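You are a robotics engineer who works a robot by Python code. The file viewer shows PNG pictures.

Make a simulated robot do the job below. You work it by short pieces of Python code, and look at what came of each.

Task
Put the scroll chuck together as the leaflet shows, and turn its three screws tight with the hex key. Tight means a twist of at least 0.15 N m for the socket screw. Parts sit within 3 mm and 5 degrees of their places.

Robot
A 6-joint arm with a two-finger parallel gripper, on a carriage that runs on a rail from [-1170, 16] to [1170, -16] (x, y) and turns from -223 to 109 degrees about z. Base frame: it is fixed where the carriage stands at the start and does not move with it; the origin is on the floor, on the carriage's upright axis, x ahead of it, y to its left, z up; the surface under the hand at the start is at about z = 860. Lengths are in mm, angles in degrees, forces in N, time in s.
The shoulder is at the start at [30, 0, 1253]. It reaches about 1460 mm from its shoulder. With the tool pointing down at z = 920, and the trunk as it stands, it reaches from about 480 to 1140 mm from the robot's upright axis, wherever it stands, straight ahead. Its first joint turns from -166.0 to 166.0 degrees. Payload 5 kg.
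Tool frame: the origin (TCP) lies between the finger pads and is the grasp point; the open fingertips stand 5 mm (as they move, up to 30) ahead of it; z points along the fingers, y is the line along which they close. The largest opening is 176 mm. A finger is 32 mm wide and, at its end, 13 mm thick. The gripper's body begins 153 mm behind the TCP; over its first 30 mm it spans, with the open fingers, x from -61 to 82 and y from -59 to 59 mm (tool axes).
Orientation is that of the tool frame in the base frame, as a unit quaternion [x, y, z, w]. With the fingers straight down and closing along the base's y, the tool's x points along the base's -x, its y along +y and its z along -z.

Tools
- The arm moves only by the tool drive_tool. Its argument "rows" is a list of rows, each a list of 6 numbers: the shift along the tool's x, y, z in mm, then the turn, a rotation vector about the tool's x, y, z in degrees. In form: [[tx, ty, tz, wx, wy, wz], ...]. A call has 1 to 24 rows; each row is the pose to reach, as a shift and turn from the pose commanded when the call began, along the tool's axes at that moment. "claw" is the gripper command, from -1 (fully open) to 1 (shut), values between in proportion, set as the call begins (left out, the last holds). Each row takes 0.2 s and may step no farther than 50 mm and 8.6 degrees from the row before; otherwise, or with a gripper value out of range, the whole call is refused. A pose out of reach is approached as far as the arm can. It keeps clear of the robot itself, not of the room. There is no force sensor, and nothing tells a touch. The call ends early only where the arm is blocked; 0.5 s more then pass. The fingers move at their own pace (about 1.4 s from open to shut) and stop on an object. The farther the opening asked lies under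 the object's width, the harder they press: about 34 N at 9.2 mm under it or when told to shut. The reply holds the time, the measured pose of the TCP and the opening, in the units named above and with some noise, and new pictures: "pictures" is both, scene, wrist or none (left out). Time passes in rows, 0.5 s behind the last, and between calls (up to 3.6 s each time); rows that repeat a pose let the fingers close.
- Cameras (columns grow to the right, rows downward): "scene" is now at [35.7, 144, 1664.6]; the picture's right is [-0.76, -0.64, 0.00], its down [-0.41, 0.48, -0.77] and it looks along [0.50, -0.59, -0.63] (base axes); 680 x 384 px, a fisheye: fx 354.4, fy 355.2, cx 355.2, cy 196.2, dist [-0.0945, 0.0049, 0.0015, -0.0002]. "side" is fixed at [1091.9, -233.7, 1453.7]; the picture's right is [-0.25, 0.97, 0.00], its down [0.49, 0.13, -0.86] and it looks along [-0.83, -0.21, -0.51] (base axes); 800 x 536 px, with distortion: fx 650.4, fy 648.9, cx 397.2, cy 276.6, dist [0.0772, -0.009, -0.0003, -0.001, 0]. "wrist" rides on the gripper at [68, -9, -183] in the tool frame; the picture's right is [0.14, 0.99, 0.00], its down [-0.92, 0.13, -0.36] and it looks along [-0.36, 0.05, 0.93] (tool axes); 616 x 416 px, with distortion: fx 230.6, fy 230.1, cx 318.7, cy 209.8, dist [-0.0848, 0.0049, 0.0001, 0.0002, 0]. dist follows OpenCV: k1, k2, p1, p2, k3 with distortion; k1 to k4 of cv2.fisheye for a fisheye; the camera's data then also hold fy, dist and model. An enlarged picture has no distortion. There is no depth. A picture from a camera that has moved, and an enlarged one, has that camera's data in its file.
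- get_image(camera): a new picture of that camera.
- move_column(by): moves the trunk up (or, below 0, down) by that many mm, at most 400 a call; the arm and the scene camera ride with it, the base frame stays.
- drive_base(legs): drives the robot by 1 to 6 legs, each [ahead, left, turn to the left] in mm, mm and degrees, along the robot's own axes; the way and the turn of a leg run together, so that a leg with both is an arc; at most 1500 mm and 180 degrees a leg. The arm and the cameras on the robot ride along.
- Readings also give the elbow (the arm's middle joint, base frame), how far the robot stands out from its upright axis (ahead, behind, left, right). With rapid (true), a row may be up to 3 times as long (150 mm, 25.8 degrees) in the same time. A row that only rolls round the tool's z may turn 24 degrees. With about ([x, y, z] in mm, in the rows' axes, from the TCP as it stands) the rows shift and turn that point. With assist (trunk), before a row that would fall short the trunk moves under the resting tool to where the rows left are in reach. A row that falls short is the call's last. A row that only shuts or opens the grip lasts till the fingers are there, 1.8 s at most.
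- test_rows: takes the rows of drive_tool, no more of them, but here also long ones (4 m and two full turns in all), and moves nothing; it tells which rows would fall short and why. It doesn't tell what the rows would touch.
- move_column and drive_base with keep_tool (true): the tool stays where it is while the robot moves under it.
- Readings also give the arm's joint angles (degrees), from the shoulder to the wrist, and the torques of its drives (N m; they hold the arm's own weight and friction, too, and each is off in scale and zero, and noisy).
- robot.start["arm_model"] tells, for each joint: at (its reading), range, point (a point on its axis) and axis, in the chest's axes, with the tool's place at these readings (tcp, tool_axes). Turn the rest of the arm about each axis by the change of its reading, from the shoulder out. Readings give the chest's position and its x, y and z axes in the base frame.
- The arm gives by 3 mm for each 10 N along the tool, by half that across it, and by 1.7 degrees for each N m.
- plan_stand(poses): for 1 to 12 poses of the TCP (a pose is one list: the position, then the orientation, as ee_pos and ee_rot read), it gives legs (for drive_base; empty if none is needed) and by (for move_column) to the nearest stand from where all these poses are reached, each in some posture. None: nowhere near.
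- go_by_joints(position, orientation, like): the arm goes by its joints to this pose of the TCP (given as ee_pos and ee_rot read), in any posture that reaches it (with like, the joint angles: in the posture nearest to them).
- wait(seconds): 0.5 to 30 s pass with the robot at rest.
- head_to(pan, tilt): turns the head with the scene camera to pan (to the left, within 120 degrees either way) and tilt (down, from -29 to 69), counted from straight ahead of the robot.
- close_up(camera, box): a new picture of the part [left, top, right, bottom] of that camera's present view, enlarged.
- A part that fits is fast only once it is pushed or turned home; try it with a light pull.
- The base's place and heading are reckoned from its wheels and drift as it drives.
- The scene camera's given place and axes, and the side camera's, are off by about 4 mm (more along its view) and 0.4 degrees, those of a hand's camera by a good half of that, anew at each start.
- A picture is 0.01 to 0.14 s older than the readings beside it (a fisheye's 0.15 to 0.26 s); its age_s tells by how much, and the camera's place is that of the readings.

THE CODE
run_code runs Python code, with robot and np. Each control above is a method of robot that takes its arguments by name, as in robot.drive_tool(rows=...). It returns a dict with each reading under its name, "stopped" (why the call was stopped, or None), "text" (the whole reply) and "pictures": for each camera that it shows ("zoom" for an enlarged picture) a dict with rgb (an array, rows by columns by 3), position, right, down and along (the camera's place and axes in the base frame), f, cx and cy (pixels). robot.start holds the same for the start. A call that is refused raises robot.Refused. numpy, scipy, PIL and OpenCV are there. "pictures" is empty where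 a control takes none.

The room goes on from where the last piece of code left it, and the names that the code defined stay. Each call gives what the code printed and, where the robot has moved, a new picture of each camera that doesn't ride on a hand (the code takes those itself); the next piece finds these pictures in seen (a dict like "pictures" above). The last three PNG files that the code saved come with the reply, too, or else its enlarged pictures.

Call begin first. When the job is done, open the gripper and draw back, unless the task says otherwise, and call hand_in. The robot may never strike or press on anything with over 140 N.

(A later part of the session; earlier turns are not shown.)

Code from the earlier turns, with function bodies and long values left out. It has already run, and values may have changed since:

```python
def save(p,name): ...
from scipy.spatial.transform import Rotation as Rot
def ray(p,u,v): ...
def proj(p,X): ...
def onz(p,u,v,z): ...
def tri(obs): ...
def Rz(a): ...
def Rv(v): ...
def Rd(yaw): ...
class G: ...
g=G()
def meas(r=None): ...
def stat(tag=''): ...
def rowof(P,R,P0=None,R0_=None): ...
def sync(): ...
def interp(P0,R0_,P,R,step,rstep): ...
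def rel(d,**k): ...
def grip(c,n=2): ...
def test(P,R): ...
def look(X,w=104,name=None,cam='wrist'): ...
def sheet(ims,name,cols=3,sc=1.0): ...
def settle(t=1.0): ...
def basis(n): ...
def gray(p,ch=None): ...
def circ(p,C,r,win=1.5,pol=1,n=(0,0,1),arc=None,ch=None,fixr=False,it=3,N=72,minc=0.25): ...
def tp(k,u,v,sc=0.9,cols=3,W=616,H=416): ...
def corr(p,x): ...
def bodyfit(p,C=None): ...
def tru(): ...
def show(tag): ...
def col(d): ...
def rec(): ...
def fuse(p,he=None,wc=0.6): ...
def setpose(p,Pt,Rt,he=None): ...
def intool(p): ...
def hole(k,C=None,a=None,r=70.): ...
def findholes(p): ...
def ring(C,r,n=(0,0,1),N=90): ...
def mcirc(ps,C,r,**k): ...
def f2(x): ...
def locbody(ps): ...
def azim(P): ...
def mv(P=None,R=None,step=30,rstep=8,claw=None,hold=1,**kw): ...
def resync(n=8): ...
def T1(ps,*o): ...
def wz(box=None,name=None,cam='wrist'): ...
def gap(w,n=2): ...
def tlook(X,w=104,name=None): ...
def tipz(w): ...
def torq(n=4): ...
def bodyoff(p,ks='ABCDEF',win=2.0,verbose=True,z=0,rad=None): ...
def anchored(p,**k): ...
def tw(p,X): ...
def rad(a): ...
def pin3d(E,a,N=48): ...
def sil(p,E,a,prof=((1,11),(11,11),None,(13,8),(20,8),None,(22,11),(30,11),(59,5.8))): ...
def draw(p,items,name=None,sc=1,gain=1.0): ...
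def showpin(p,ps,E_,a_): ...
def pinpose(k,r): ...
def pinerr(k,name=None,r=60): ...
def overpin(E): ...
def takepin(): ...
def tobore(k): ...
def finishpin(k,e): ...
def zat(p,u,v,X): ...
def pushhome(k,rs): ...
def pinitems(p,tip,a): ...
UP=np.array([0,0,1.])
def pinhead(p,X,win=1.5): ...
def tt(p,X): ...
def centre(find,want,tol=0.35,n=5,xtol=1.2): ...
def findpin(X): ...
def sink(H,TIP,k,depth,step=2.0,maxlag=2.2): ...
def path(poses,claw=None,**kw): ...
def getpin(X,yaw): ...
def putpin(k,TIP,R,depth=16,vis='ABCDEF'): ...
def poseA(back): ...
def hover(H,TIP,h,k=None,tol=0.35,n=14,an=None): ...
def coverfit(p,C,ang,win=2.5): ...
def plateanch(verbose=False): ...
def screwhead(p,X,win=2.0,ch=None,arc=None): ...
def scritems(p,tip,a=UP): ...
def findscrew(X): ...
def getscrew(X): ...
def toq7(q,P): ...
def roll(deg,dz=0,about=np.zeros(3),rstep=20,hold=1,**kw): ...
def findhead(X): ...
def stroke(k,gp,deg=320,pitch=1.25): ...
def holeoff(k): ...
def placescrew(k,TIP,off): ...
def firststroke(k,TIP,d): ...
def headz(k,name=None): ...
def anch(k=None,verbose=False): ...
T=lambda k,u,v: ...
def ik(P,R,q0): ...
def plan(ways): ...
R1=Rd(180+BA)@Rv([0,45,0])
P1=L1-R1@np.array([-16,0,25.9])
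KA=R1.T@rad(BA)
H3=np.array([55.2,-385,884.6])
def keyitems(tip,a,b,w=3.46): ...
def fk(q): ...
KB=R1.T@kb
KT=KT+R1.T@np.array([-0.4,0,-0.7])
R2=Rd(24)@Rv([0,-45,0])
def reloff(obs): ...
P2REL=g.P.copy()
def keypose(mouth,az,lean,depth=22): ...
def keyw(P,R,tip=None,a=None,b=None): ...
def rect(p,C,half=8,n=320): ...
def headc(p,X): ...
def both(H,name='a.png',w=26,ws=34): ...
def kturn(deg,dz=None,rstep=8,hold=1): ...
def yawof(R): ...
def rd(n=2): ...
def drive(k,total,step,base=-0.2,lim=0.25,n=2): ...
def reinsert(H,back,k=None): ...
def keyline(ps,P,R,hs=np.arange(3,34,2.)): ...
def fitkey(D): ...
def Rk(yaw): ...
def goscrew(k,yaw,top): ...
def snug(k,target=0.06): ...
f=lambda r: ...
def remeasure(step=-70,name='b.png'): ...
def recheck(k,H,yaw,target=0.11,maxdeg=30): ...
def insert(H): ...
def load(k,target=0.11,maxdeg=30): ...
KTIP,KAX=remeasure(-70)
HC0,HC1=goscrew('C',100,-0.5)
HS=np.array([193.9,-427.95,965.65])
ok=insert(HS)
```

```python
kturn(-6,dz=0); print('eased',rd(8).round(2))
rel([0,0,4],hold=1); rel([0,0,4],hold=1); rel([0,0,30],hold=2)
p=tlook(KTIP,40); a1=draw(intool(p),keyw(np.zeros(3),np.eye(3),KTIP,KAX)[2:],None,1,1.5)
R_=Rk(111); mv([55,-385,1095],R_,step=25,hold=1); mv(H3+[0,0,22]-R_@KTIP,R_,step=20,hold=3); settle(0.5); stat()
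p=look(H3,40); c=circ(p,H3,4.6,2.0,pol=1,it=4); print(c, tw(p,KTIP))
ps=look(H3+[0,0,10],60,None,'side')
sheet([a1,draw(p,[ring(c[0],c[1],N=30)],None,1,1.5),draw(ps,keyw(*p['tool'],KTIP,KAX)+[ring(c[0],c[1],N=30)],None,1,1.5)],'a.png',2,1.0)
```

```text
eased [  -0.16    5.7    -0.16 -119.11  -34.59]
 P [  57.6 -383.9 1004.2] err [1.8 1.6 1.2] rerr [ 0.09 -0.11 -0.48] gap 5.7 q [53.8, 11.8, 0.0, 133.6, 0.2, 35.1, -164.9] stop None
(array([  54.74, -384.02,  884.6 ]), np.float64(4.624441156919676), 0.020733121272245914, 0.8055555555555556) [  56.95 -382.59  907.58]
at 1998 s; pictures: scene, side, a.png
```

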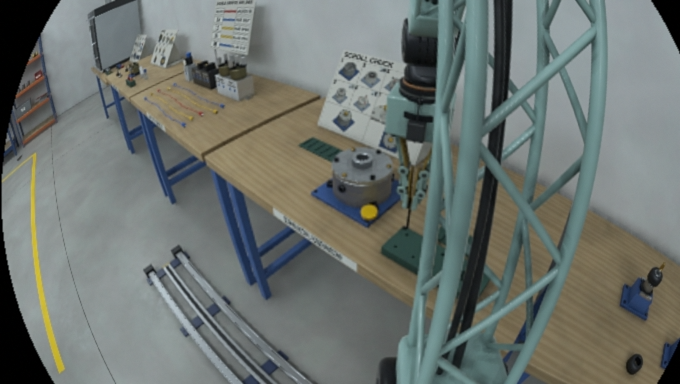

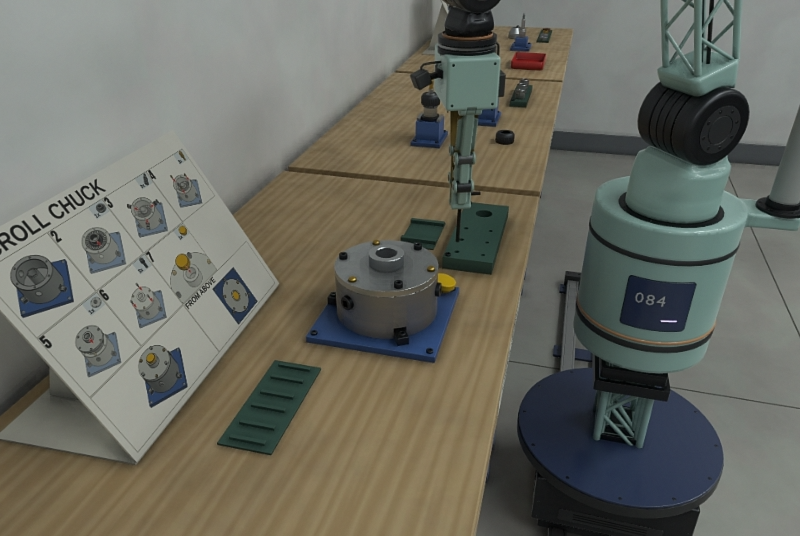

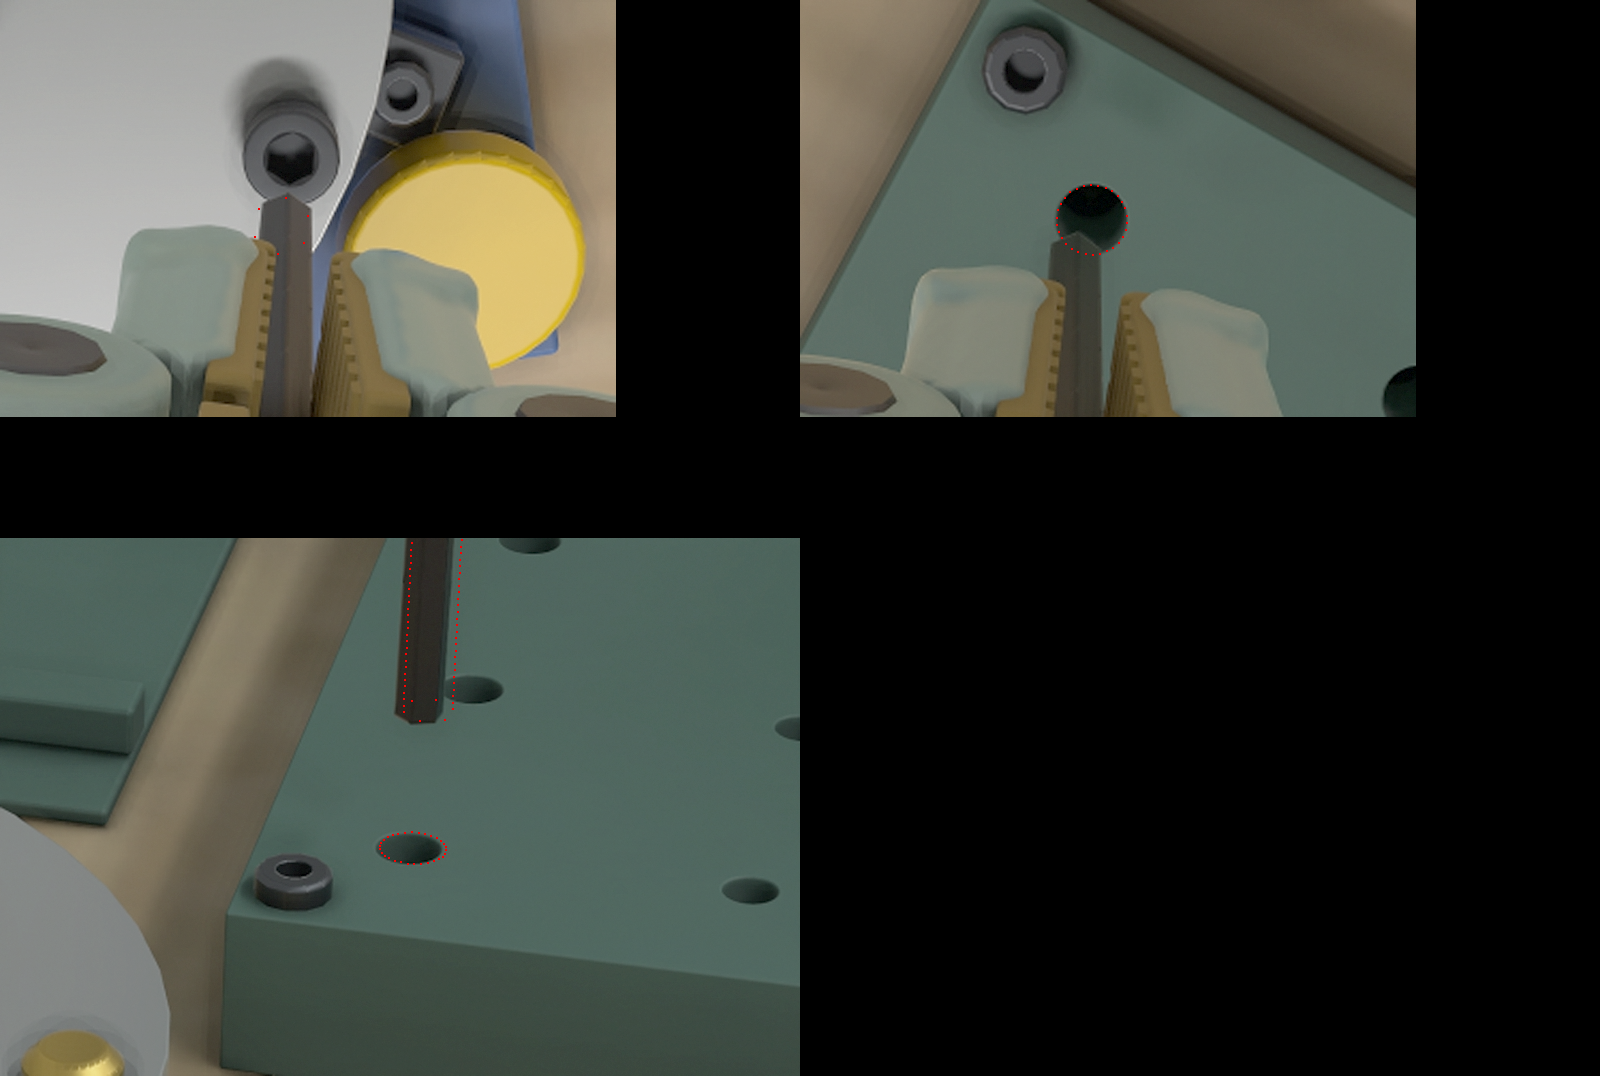

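```python
KTIP=np.array([0.6,0.3,96.4])
RS=None
def rackan(i):
    global RS
    p=look(H3+[6,-8,0],50)
    if RS is None:
        c=circ(p,H3,4.6,2.0,pol=1,it=4,fixr=True); off=H3-c[0]; p=setpose(p,p['tool'][0]+off,p['tool'][1])
        X=onz(p,*proj(p,H3)[0],H3[2]); return p
    return p
for i in range(6):
    p=look(H3,40); a_=np.degrees(np.arctan2(*(H3-p['position'])[[1,0]]))
    c=circ(p,H3,4.6,2.0,pol=1,it=4,fixr=True,arc=[(a_+80,a_+280)]); e=tw(p,KTIP)-c[0]-[0,0,4]; print(e,c[2:])
    if np.hypot(*e[:2])<0.5 and abs(e[2])<1.5: break
    T=g.P-e*(0.9 if np.linalg.norm(e)>2 else 0.6); path([(T+[1.5,1.5,3],g.R)]*2+[(T,g.R)]*2)
ps=look(H3+[0,0,5],40,None,'side')
sheet([draw(p,[ring(c[0],c[1],N=30)],None,1,1.5),draw(ps,[],None,1,1.5)],'a.png',2,1.0)
```

```text
[ 2.23  1.06 18.98] (0.021413707385772085, 1.0)
[-0.18  1.    1.94] (0.022851990461299376, 1.0)
[ 0.33 -0.08  0.4 ] (0.020910796563081036, 1.0)
at 2000 s; pictures: scene, side, a.png
```

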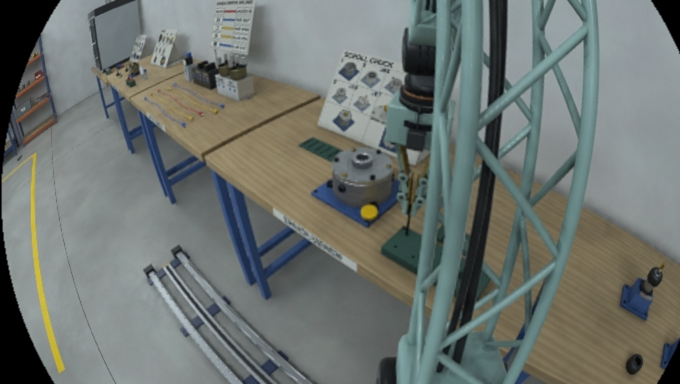

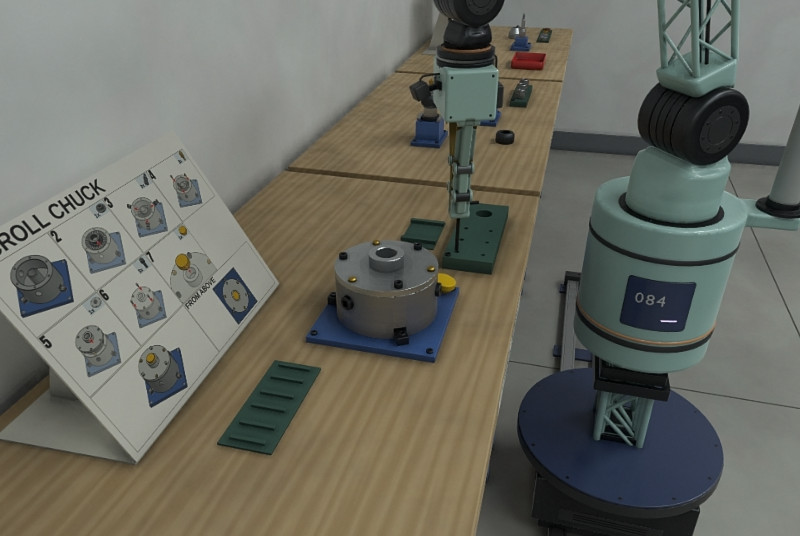

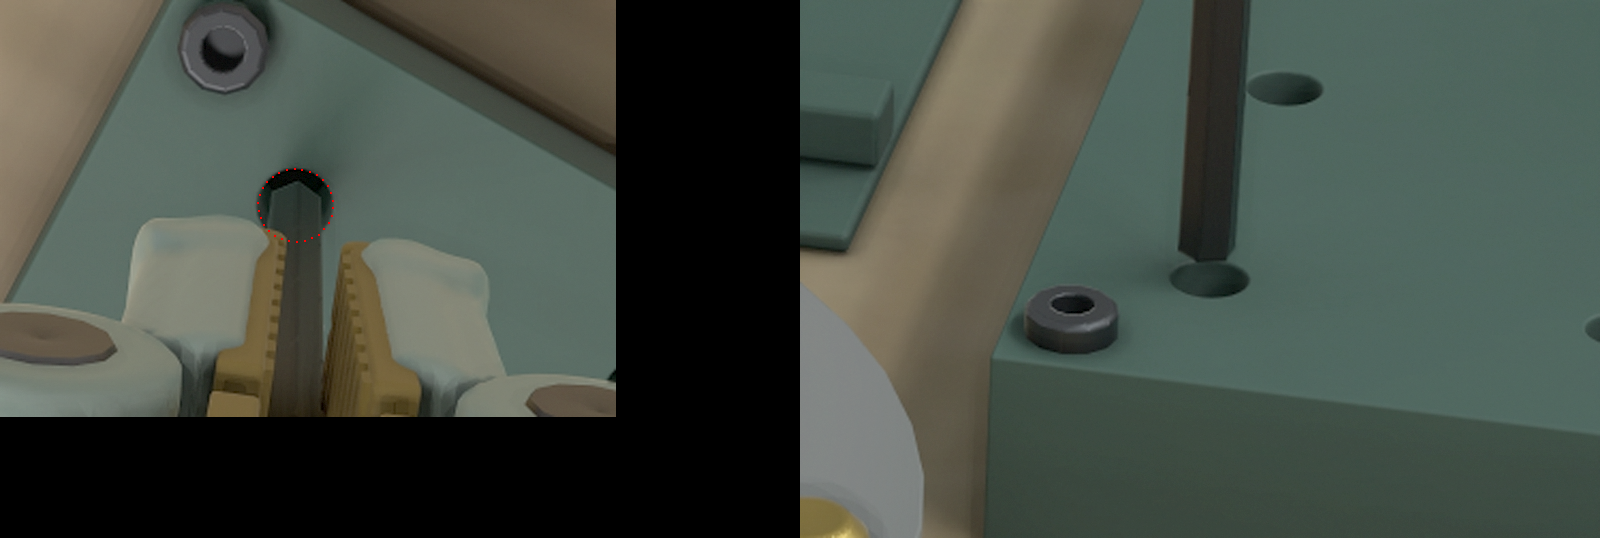

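```python
rel([0,0.3,-4],hold=2)
for d in (3,3,5,5,3,1.5):
    rel([0,0,-d],hold=2); P_=meas()[0]; print((P_-g.P).round(1),g.r['joint torques'])
    if P_[2]-g.P[2]>4.0: break
p=tlook(KTIP-[0,0,20],50); ps=look(H3+[0,0,35],110,None,'side'); print(tw(p,KTIP))
sheet([draw(p,[],None,1,1.5),draw(ps,keyw(*p['tool'],KTIP,KAX),None,1,1.5)],'a.png',2,1.0)
```

```text
[1.  0.8 2.6] [1.3, -30.68, 2.35, -12.32, 0.19, -1.08, -0.26]
[-0.   2.1  2. ] [0.05, -29.89, 2.49, -11.01, -0.08, -0.87, -0.07]
[ 0.7  2.9 -0.1] [1.44, -32.7, 2.33, -12.61, -0.06, -0.88, -0.13]
[0.1 2.8 2.7] [1.48, -32.25, 2.08, -10.29, 0.12, -1.08, -0.32]
[0.4 2.8 0.6] [0.56, -31.2, 2.63, -10.51, -0.13, -0.97, -0.14]
[0.1 2.7 1. ] [0.23, -31.33, 2.3, -12.14, 0.04, -1.01, -0.1]
[  54.12 -383.69  864.47]
at 2005 s; pictures: scene, side, a.png
```

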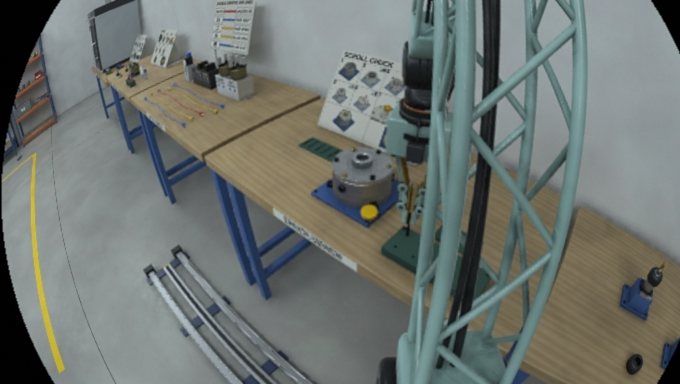

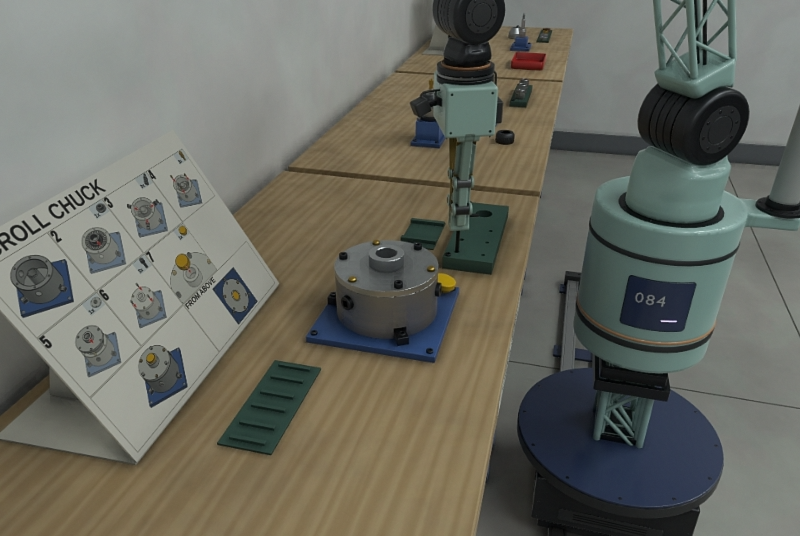

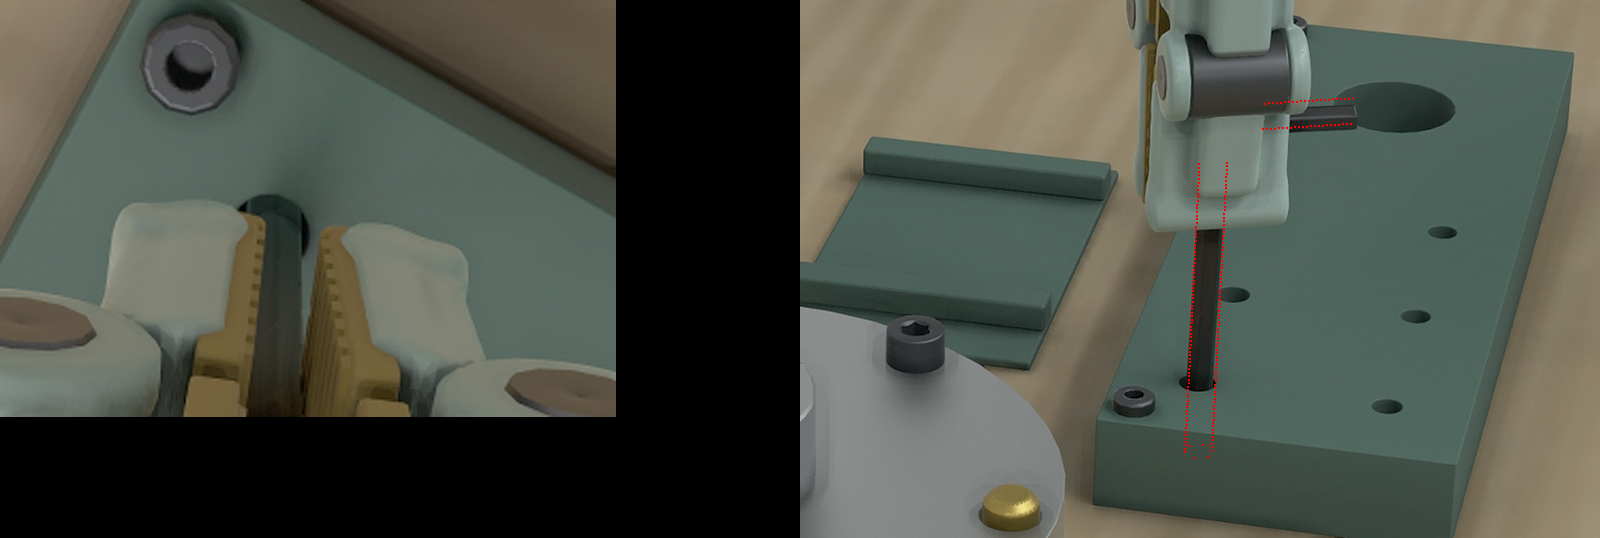

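```python
rel([0,0,-0.5],hold=2)
gap(9.5,3); settle(0.8); gap(26,3); settle(0.5)
rel([0,0,60],hold=2)
tipK,aK,bK=keypose(np.array([55.0,-384.0,884.6]),111,6.0,20.5); it=keyitems(tipK,aK,bK)
p=look(tipK-aK*80,110); ps=look(tipK-aK*60,110,None,'side')
sheet([draw(p,it,None,1,1.3),draw(ps,it,None,1,1.3)],'a.png',2,1.1)
print('KT',KT,'KA',KA,'KB',KB); print(R2,P2REL,P1)
```

```text
KT [30.39 -0.15 60.98] KA [ 0.71 -0.    0.71] KB [0. 1. 0.]
[[-0.65 -0.41  0.65]
 [-0.29  0.91  0.29]
 [-0.71  0.   -0.71]] [  35.38 -393.66  929.26] [ -63.   -453.6   895.13]
at 2010 s; pictures: scene, side, a.png
```

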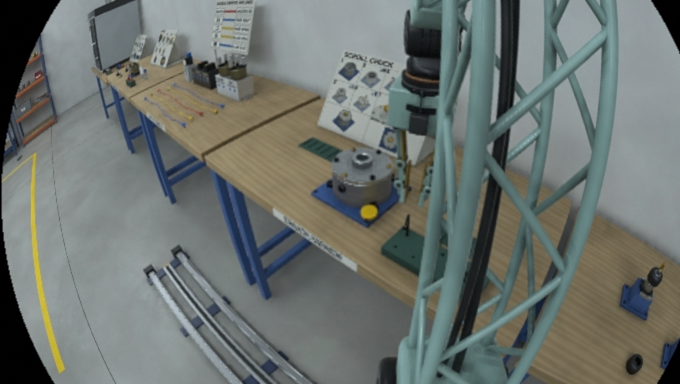

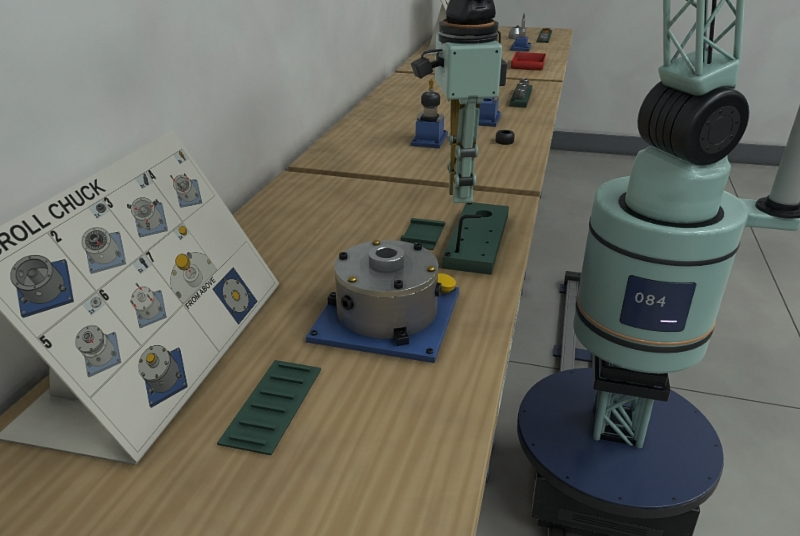

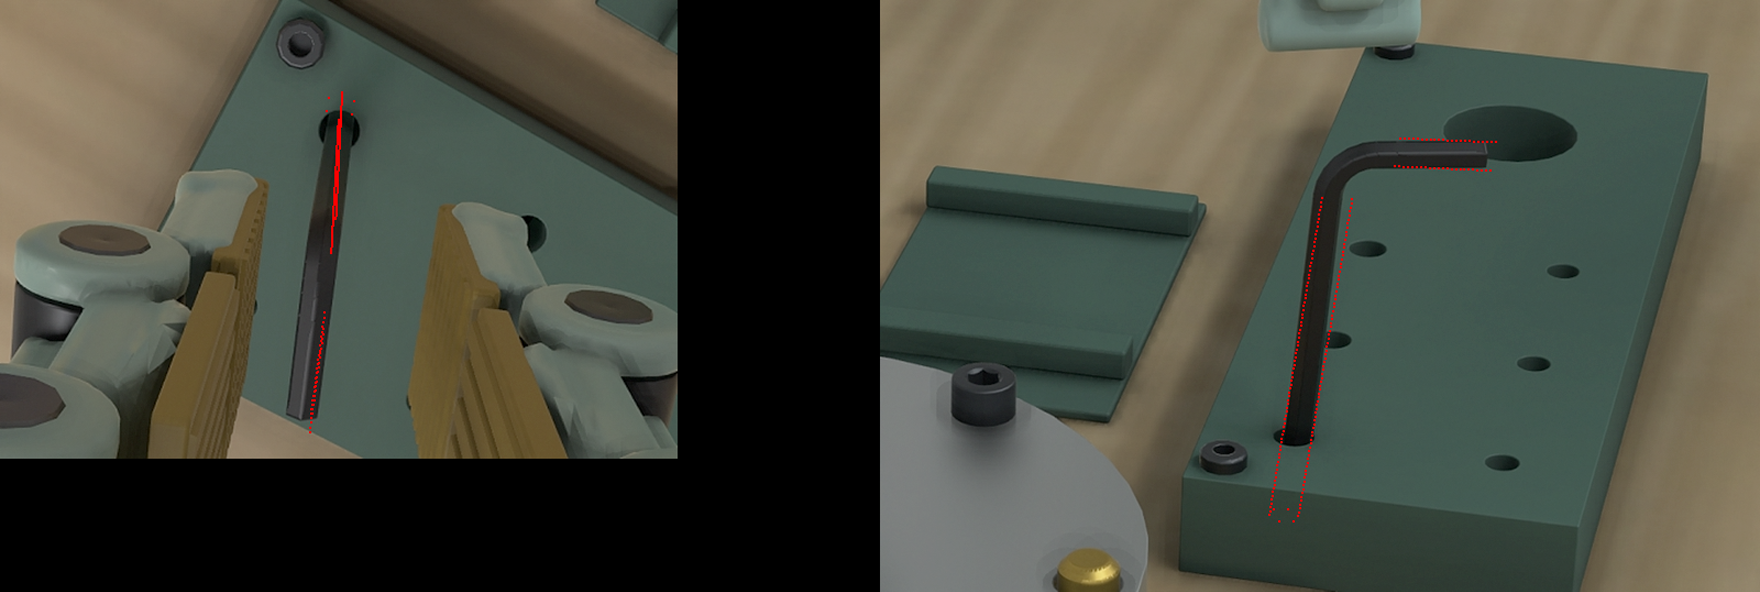

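```python
hdir=np.array([np.cos(np.radians(111)),np.sin(np.radians(111)),0]); sdir=np.array([hdir[1],-hdir[0],0])
up_=UP+hdir*np.tan(np.radians(4.6))+sdir*np.tan(np.radians(1.3)); aK=-up_/np.linalg.norm(up_); bK=hdir-aK*(aK@hdir); bK/=np.linalg.norm(bK)
tipK=np.array([55.0,-384.0,884.6])+aK*20.5; it=keyitems(tipK,aK,bK)
sheet([draw(p,it,None,1,1.3),draw(ps,it,None,1,1.3)],'b.png',2,1.1)
KAn=KA/np.linalg.norm(KA); KBn=KB-KAn*(KAn@KB); KBn/=np.linalg.norm(KBn)
R3=np.stack([aK,bK,np.cross(aK,bK)],1)@np.stack([KAn,KBn,np.cross(KAn,KBn)],1).T; P3=tipK-R3@KT
print(P3,R3)
mv([55,-390,1060],Rd(111),hold=0); roll(90,hold=1)
col(280); g.dz=100; stat()
mv([30,-440,1090],Rd(21),step=30,hold=2); resync(); stat()
PA=P3-R3[:,2]*50
print(test(PA+[0,0,60],R3)); print(test(PA,R3)); print(test(P3,R3))
```

```text
[  34.42 -387.95  929.03] [[-0.65 -0.36  0.67]
 [-0.31  0.93  0.19]
 [-0.69 -0.08 -0.72]]
 P [  55.2 -388.7 1340.9] err [0.2 1.3 0.9] rerr [ 0.13 -0.09  0.09] gap 25.9 q [54.3, 7.4, 0.0, 129.9, 0.3, 42.5, -75.9] stop None
resync [ 1.08  0.31 -0.33] [1.05 0.64 0.57] [-0.12  0.03 -0.47]
 P [  29.9 -437.9 1091.7] err [-1.8 -0.7  0. ] rerr [-0.01  0.06 -0.11] gap 25.9 q [59.8, 31.6, 0.0, 137.9, 0.3, 10.4, -81.1] stop None
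would fall short: row 1 (row 1: joint 6 at its end (1 is at the shoulder); short by 55.0 mm and 28.0 degrees; another posture of the arm reaches the last pose; with assist the robot looks for a place from which the rows are in reach)
would fall short: row 1 (row 1: joint 6 at its end (1 is at the shoulder); short by 96.0 mm and 31.0 degrees; another posture of the arm reaches the last pose; with assist the robot looks for a place from which the rows are in reach)
would fall short: row 1 (row 1: joint 6 at its end (1 is at the shoulder); short by 124.0 mm and 32.0 degrees; another posture of the arm reaches the last pose; with assist the robot looks for a place from which the rows are in reach)
at 2027 s; pictures: scene, side, b.png
```

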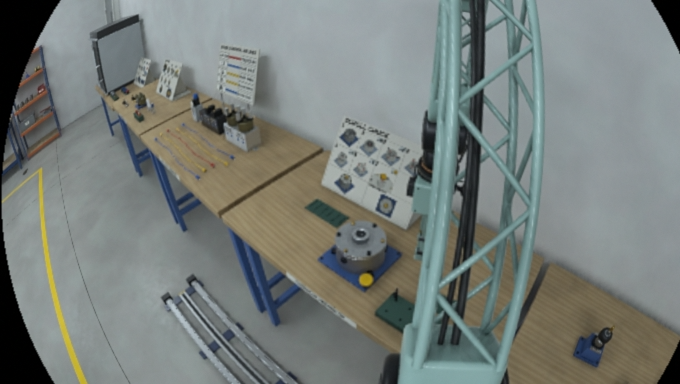

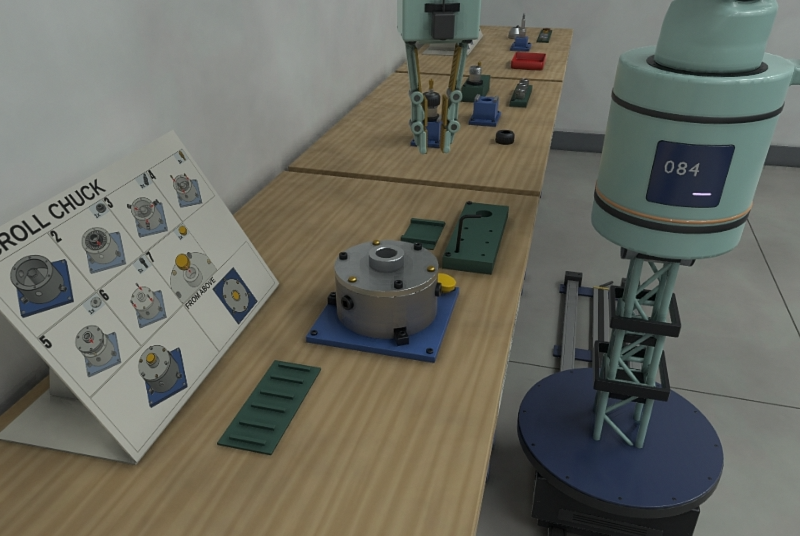

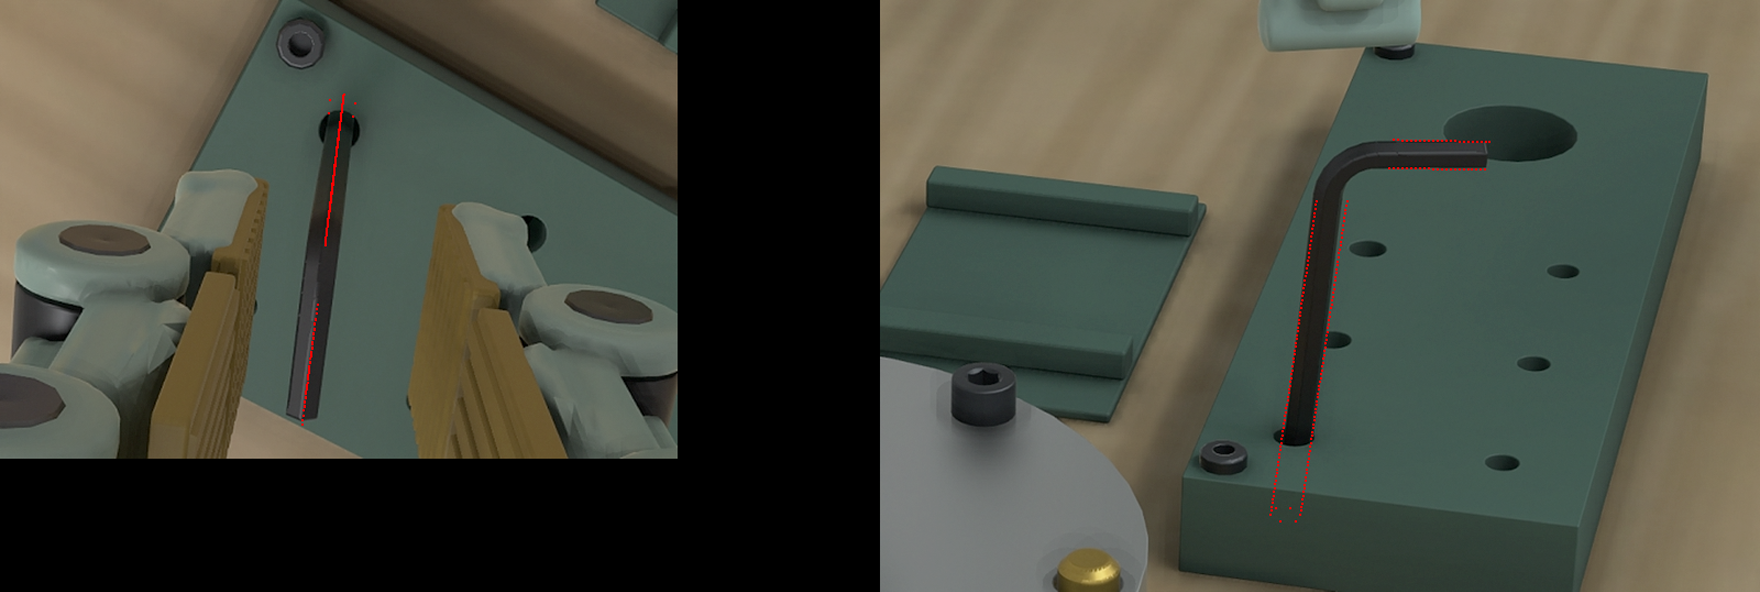

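```python
print('route a'); plan([(PA+[0,0,60],R3),(PA,R3),(P3,R3)])
print('route b'); Rm=Rd(21)@Rv([0,-45,0]); plan([([30,-440,1090],Rm),(PA+[0,0,60],R3),(PA,R3),(P3,R3)])
print('route c'); plan([([30,-480,1090],Rd(21)),([30,-480,1060],Rm),(PA+[0,0,60],R3),(PA,R3),(P3,R3)])
for q0 in ([60,40,0,130,90,45,-170],[60,40,0,130,-90,45,0],[60,40,0,130,90,-45,-170],[60,40,0,130,-90,-45,0]):
    print(ik(P3,R3,q0).round())
def testway(ways,step=30,rstep=8):
    P0,R0_=g.P,g.R; rows=[]
    for P,R in ways: rows.append(rowof(np.array(P,float),R))
    return robot.test_rows(rows=rows)['text']
print(testway([([30,-440,1090],Rm)]))
print(testway([([30,-480,1090],Rd(21)),([30,-480,1060],Rm),(PA+[0,0,60],R3),(PA,R3),(P3,R3)]))
```

```text
route a
[   1. -398. 1025.] [  89.   50.    0.  143.   89.   42. -206.] max q4 144 |q5| 94 |q7| 206 min|q6| 9 step 32
[   1. -398.  965.] [  89.   57.    0.  142.   95.   42. -214.] max q4 143 |q5| 95 |q7| 214 min|q6| 42 step 2
[  34. -388.  929.] [  85.   62.    0.  141.  103.   44. -219.] max q4 142 |q5| 103 |q7| 219 min|q6| 42 step 3
route b
[  30. -440. 1090.] [  86.   43.    0.  136.   73.   45. -179.] max q4 139 |q5| 73 |q7| 179 min|q6| 10 step 24
[   1. -398. 1025.] [  89.   50.    0.  143.   89.   42. -206.] max q4 143 |q5| 89 |q7| 206 min|q6| 42 step 6
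[   1. -398.  965.] [  89.   57.    0.  142.   95.   42. -214.] max q4 143 |q5| 95 |q7| 214 min|q6| 42 step 2
[  34. -388.  929.] [  85.   62.    0.  141.  103.   44. -219.] max q4 142 |q5| 103 |q7| 219 min|q6| 42 step 3
route c
[  30. -480. 1090.] [ 62.  33.   0. 134.   0.  13. -83.] max q4 138 |q5| 1 |q7| 83 min|q6| 10 step 1
[  30. -480. 1060.] [  86.   47.    0.  131.   71.   46. -177.] max q4 134 |q5| 71 |q7| 177 min|q6| 13 step 19
[   1. -398. 1025.] [  89.   50.    0.  143.   89.   42. -206.] max q4 143 |q5| 89 |q7| 206 min|q6| 42 step 6
[   1. -398.  965.] [  89.   57.    0.  142.   95.   42. -214.] max q4 143 |q5| 95 |q7| 214 min|q6| 42 step 2
[  34. -388.  929.] [  85.   62.    0.  141.  103.   44. -219.] max q4 142 |q5| 103 |q7| 219 min|q6| 42 step 3
[  85.   62.    0.  141.  103.   44. -219.]
[ 85.  62.   0. 141. -77. -44. -39.]
[  85.   62.    0.  141.  103.   44. -219.]
[ 85.  62.   0. 141. -77. -44. -39.]
would fall short: row 1 (row 1: joint 6 at its end (1 is at the shoulder); short by 2.0 mm and 8.0 degrees; another posture of the arm reaches the last pose; with assist the robot looks for a place from which the rows are in reach)
would fall short: row 2, 3, 4, 5 (row 2: joint 6 at its end (1 is at the shoulder); short by 4.0 mm and 4.0 degrees; another posture of the arm reaches the last pose; with assist the robot looks for a place from which the rows are in reach)
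at 2027 s; pictures: scene, side
```

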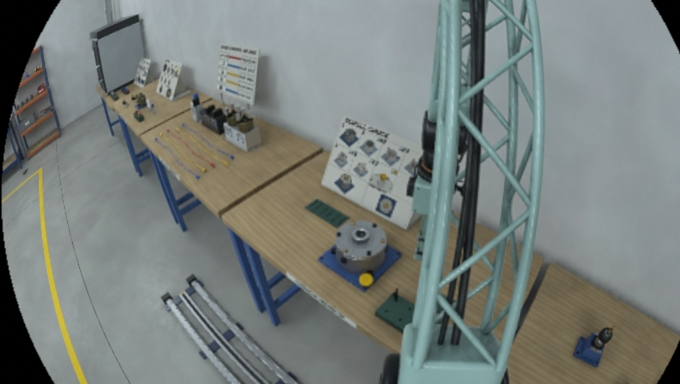

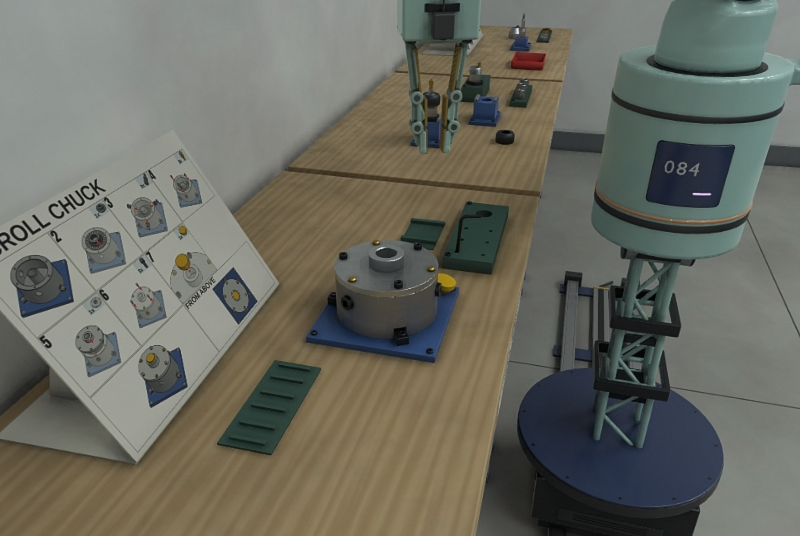

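```python
mv([0,-540,1100],Rd(21),step=30,hold=0); roll(191,hold=2); stat()
Rr=R1@Rz(80); Rr2=R1@Rz(160)
plan([([0,-540,1080],R1),([10,-480,1060],R1),([10,-480,1060],Rr),([10,-480,1060],Rr2),(PA+[0,0,80],R3),(PA,R3),(P3,R3)])
print(np.degrees(Rot.from_matrix(Rr2.T@R3).as_rotvec()))
```

```text
P [  -1.2 -539.3 1099.2] err [-1.2  0.7 -0.8] rerr [-0.01  0.11 -0.24] gap 25.9 q [67.3, 33.8, 0.0, 128.0, -0.3, 18.3, 102.8] stop None
[   0. -540. 1080.] [ 91.  44.   0. 135.  89.  45.   1.] max q4 135 |q5| 89 |q7| 103 min|q6| 16 step 15
[  10. -480. 1060.] [ 90.  46.   0. 142. 100.  46. -12.] max q4 142 |q5| 100 |q7| 12 min|q6| 45 step 3
[  10. -480. 1060.] [ 90.  46.   0. 142. 100.  46.  68.] max q4 142 |q5| 100 |q7| 68 min|q6| 46 step 4
[  10. -480. 1060.] [ 90.  46.   0. 142. 100.  46. 148.] max q4 142 |q5| 100 |q7| 148 min|q6| 46 step 4
[   1. -398. 1045.] [ 89.  48.   0. 144.  87.  42. 157.] max q4 144 |q5| 100 |q7| 157 min|q6| 42 step 3
[   1. -398.  965.] [ 89.  57.   0. 142.  95.  42. 146.] max q4 144 |q5| 95 |q7| 157 min|q6| 42 step 2
[  34. -388.  929.] [ 85.  62.   0. 141. 103.  44. 141.] max q4 142 |q5| 103 |q7| 146 min|q6| 42 step 3
[-11.92  -1.69   1.06]
at 2031 s; pictures: scene, side
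```

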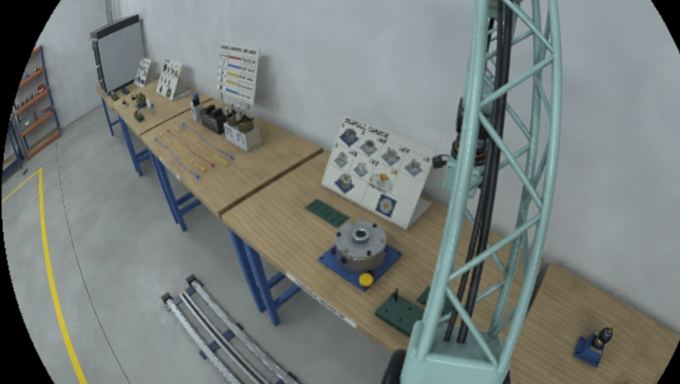

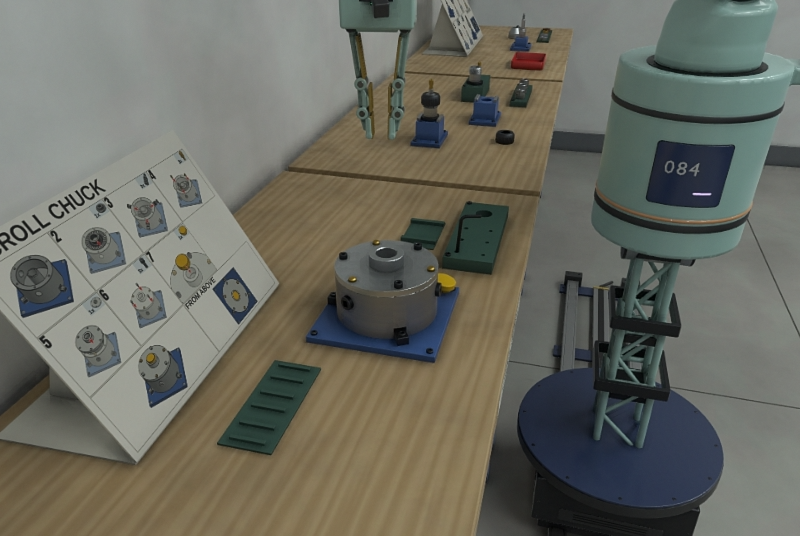

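```python
mv([0,-540,1080],R1,rstep=3,hold=1); mv([10,-490,1060],R1,hold=0); roll(160,hold=1); stat()
mv(PA+[0,0,80],R3,step=20,rstep=4,hold=0); gap(30,1); mv(PA,R3,step=15,hold=3); settle(0.5); stat()
p=look(tipK-aK*55,150); ps=look(tipK-aK*60,130,None,'side')
print(tt(p,tipK)-KT-[0,0,50])
sheet([draw(p,it,None,1,1.3),draw(ps,it,None,1,1.3)],'a.png',2,1.1)
```

```text
P [   9.1 -489.3 1060.8] err [-0.9  0.7  0.8] rerr [0.21 0.08 0.13] gap 25.9 q [90.0, 46.2, 0.0, 140.4, 96.7, 45.4, 151.1] stop None
 P [   1.  -397.3  964.9] err [-0.2  0.4 -0.2] rerr [ 0.02 -0.09  0.45] gap 29.9 q [89.2, 57.1, 0.0, 141.0, 93.4, 41.8, 146.8] stop None
[ 0.25 -0.34 -0.15]
at 2043 s; pictures: scene, side, a.png
```

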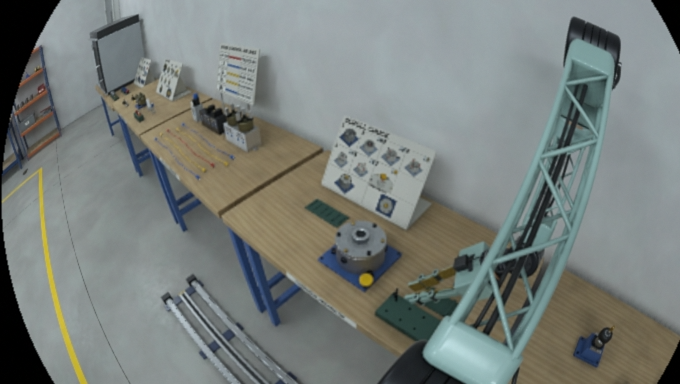

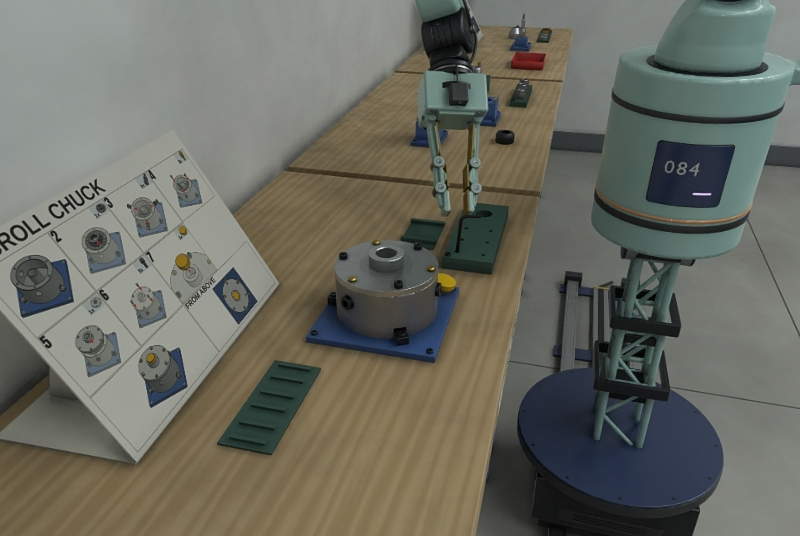

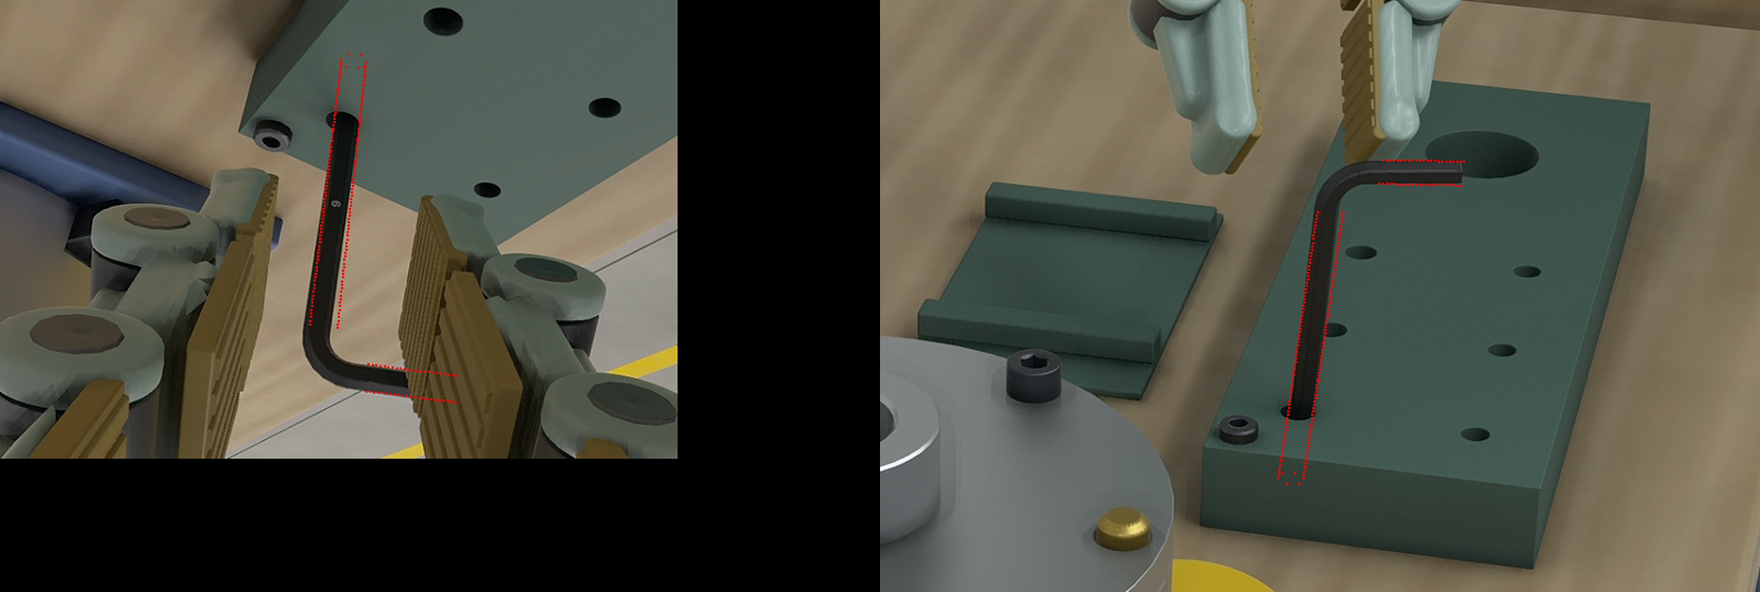

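```python
P3c=P3-R3[:,1]*1.5
mv(P3c,R3,step=10,hold=2); gap(14,3); settle(0.5); stat()
p=look(tipK-aK*55,150); ps=look(tipK-aK*60,130,None,'side')
sheet([draw(p,[],None,1,1.3),draw(ps,[],None,1,1.3)],'a.png',2,1.1)
```

```text
P [  32.  -389.2  927.9] err [-3.   0.1 -1.2] rerr [ 0.02 -0.09  0.45] gap 14.1 q [85.3, 61.5, 0.0, 140.4, 100.9, 43.6, 141.5] stop None
at 2046 s; pictures: scene, side, a.png
```

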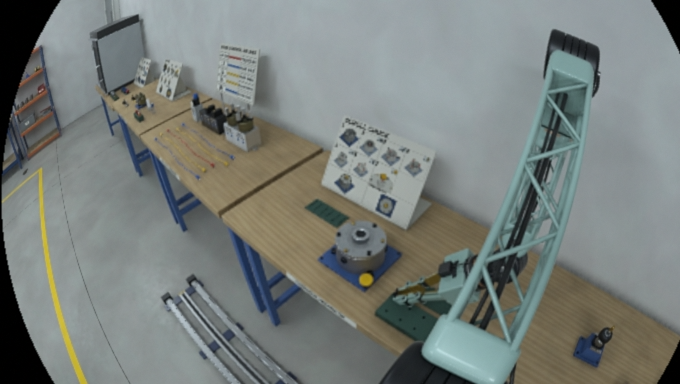

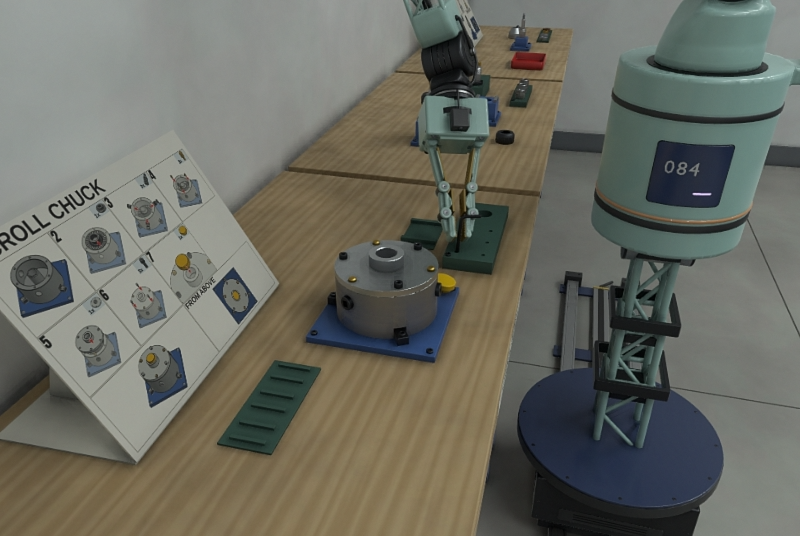

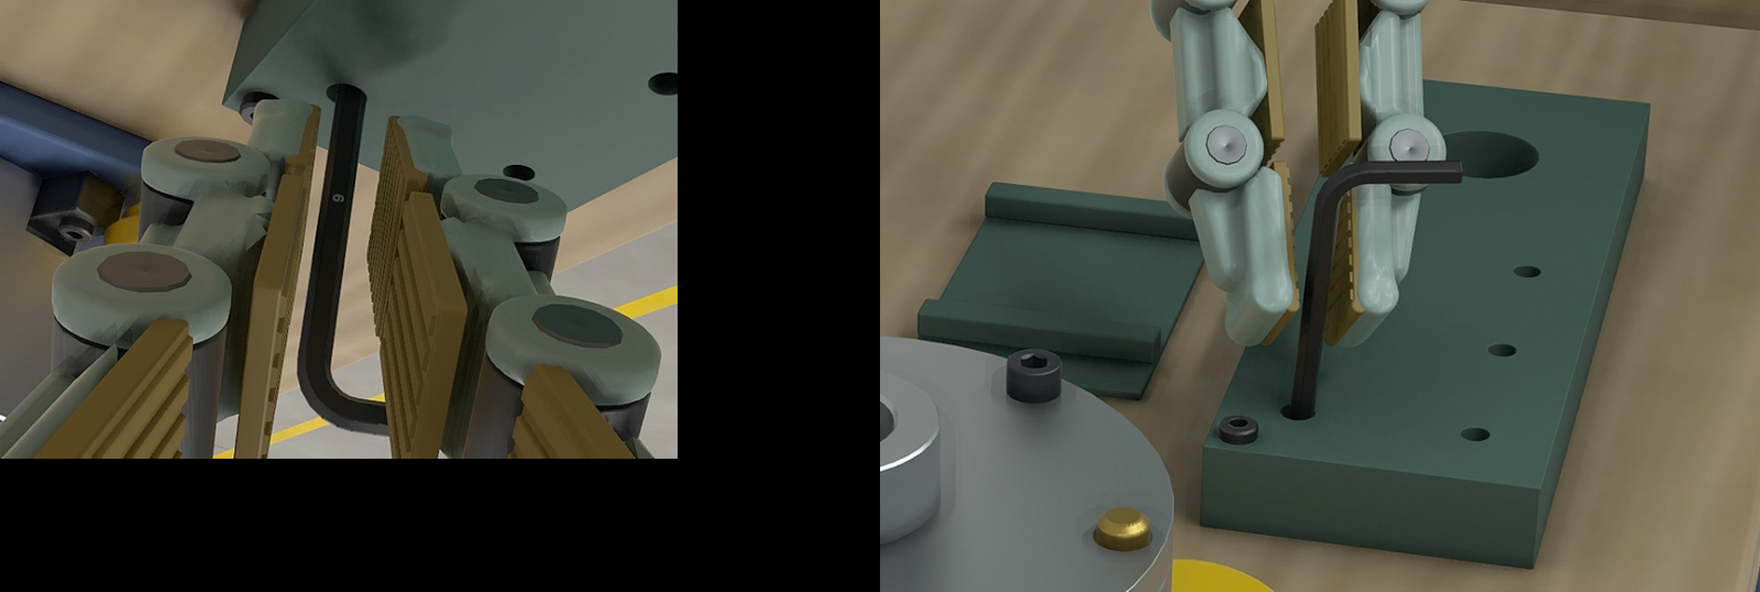

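```python
gap(9,2); grip(1,4); settle(0.5); stat('gripped')
mv(P3c-aK*32,R3,step=6,hold=2); rel([0,0,40],hold=2); stat('out')
p=tlook(KT-KAn*50,130); ps=look(g.P+g.R@(KT-KAn*50),130,None,'side')
it2=keyw(*p['tool'],KT,KAn,KBn)
sheet([draw(p,it2,None,1,1.3),draw(ps,it2,None,1,1.3)],'a.png',2,1.1)
```

```text
gripped P [  32.  -389.3  927.8] err [-3.   0.  -1.3] rerr [ 0.02 -0.09  0.45] gap 7.2 q [85.3, 61.5, 0.0, 140.4, 101.0, 43.6, 141.5] stop None
out P [  33.4 -385.6 1001.7] err [-1.3  1.1  0.7] rerr [-0.12  0.02  0.13] gap 7.2 q [85.1, 53.0, 0.0, 143.5, 95.6, 42.9, 149.4] stop None
at 2052 s; pictures: scene, side, a.png
```

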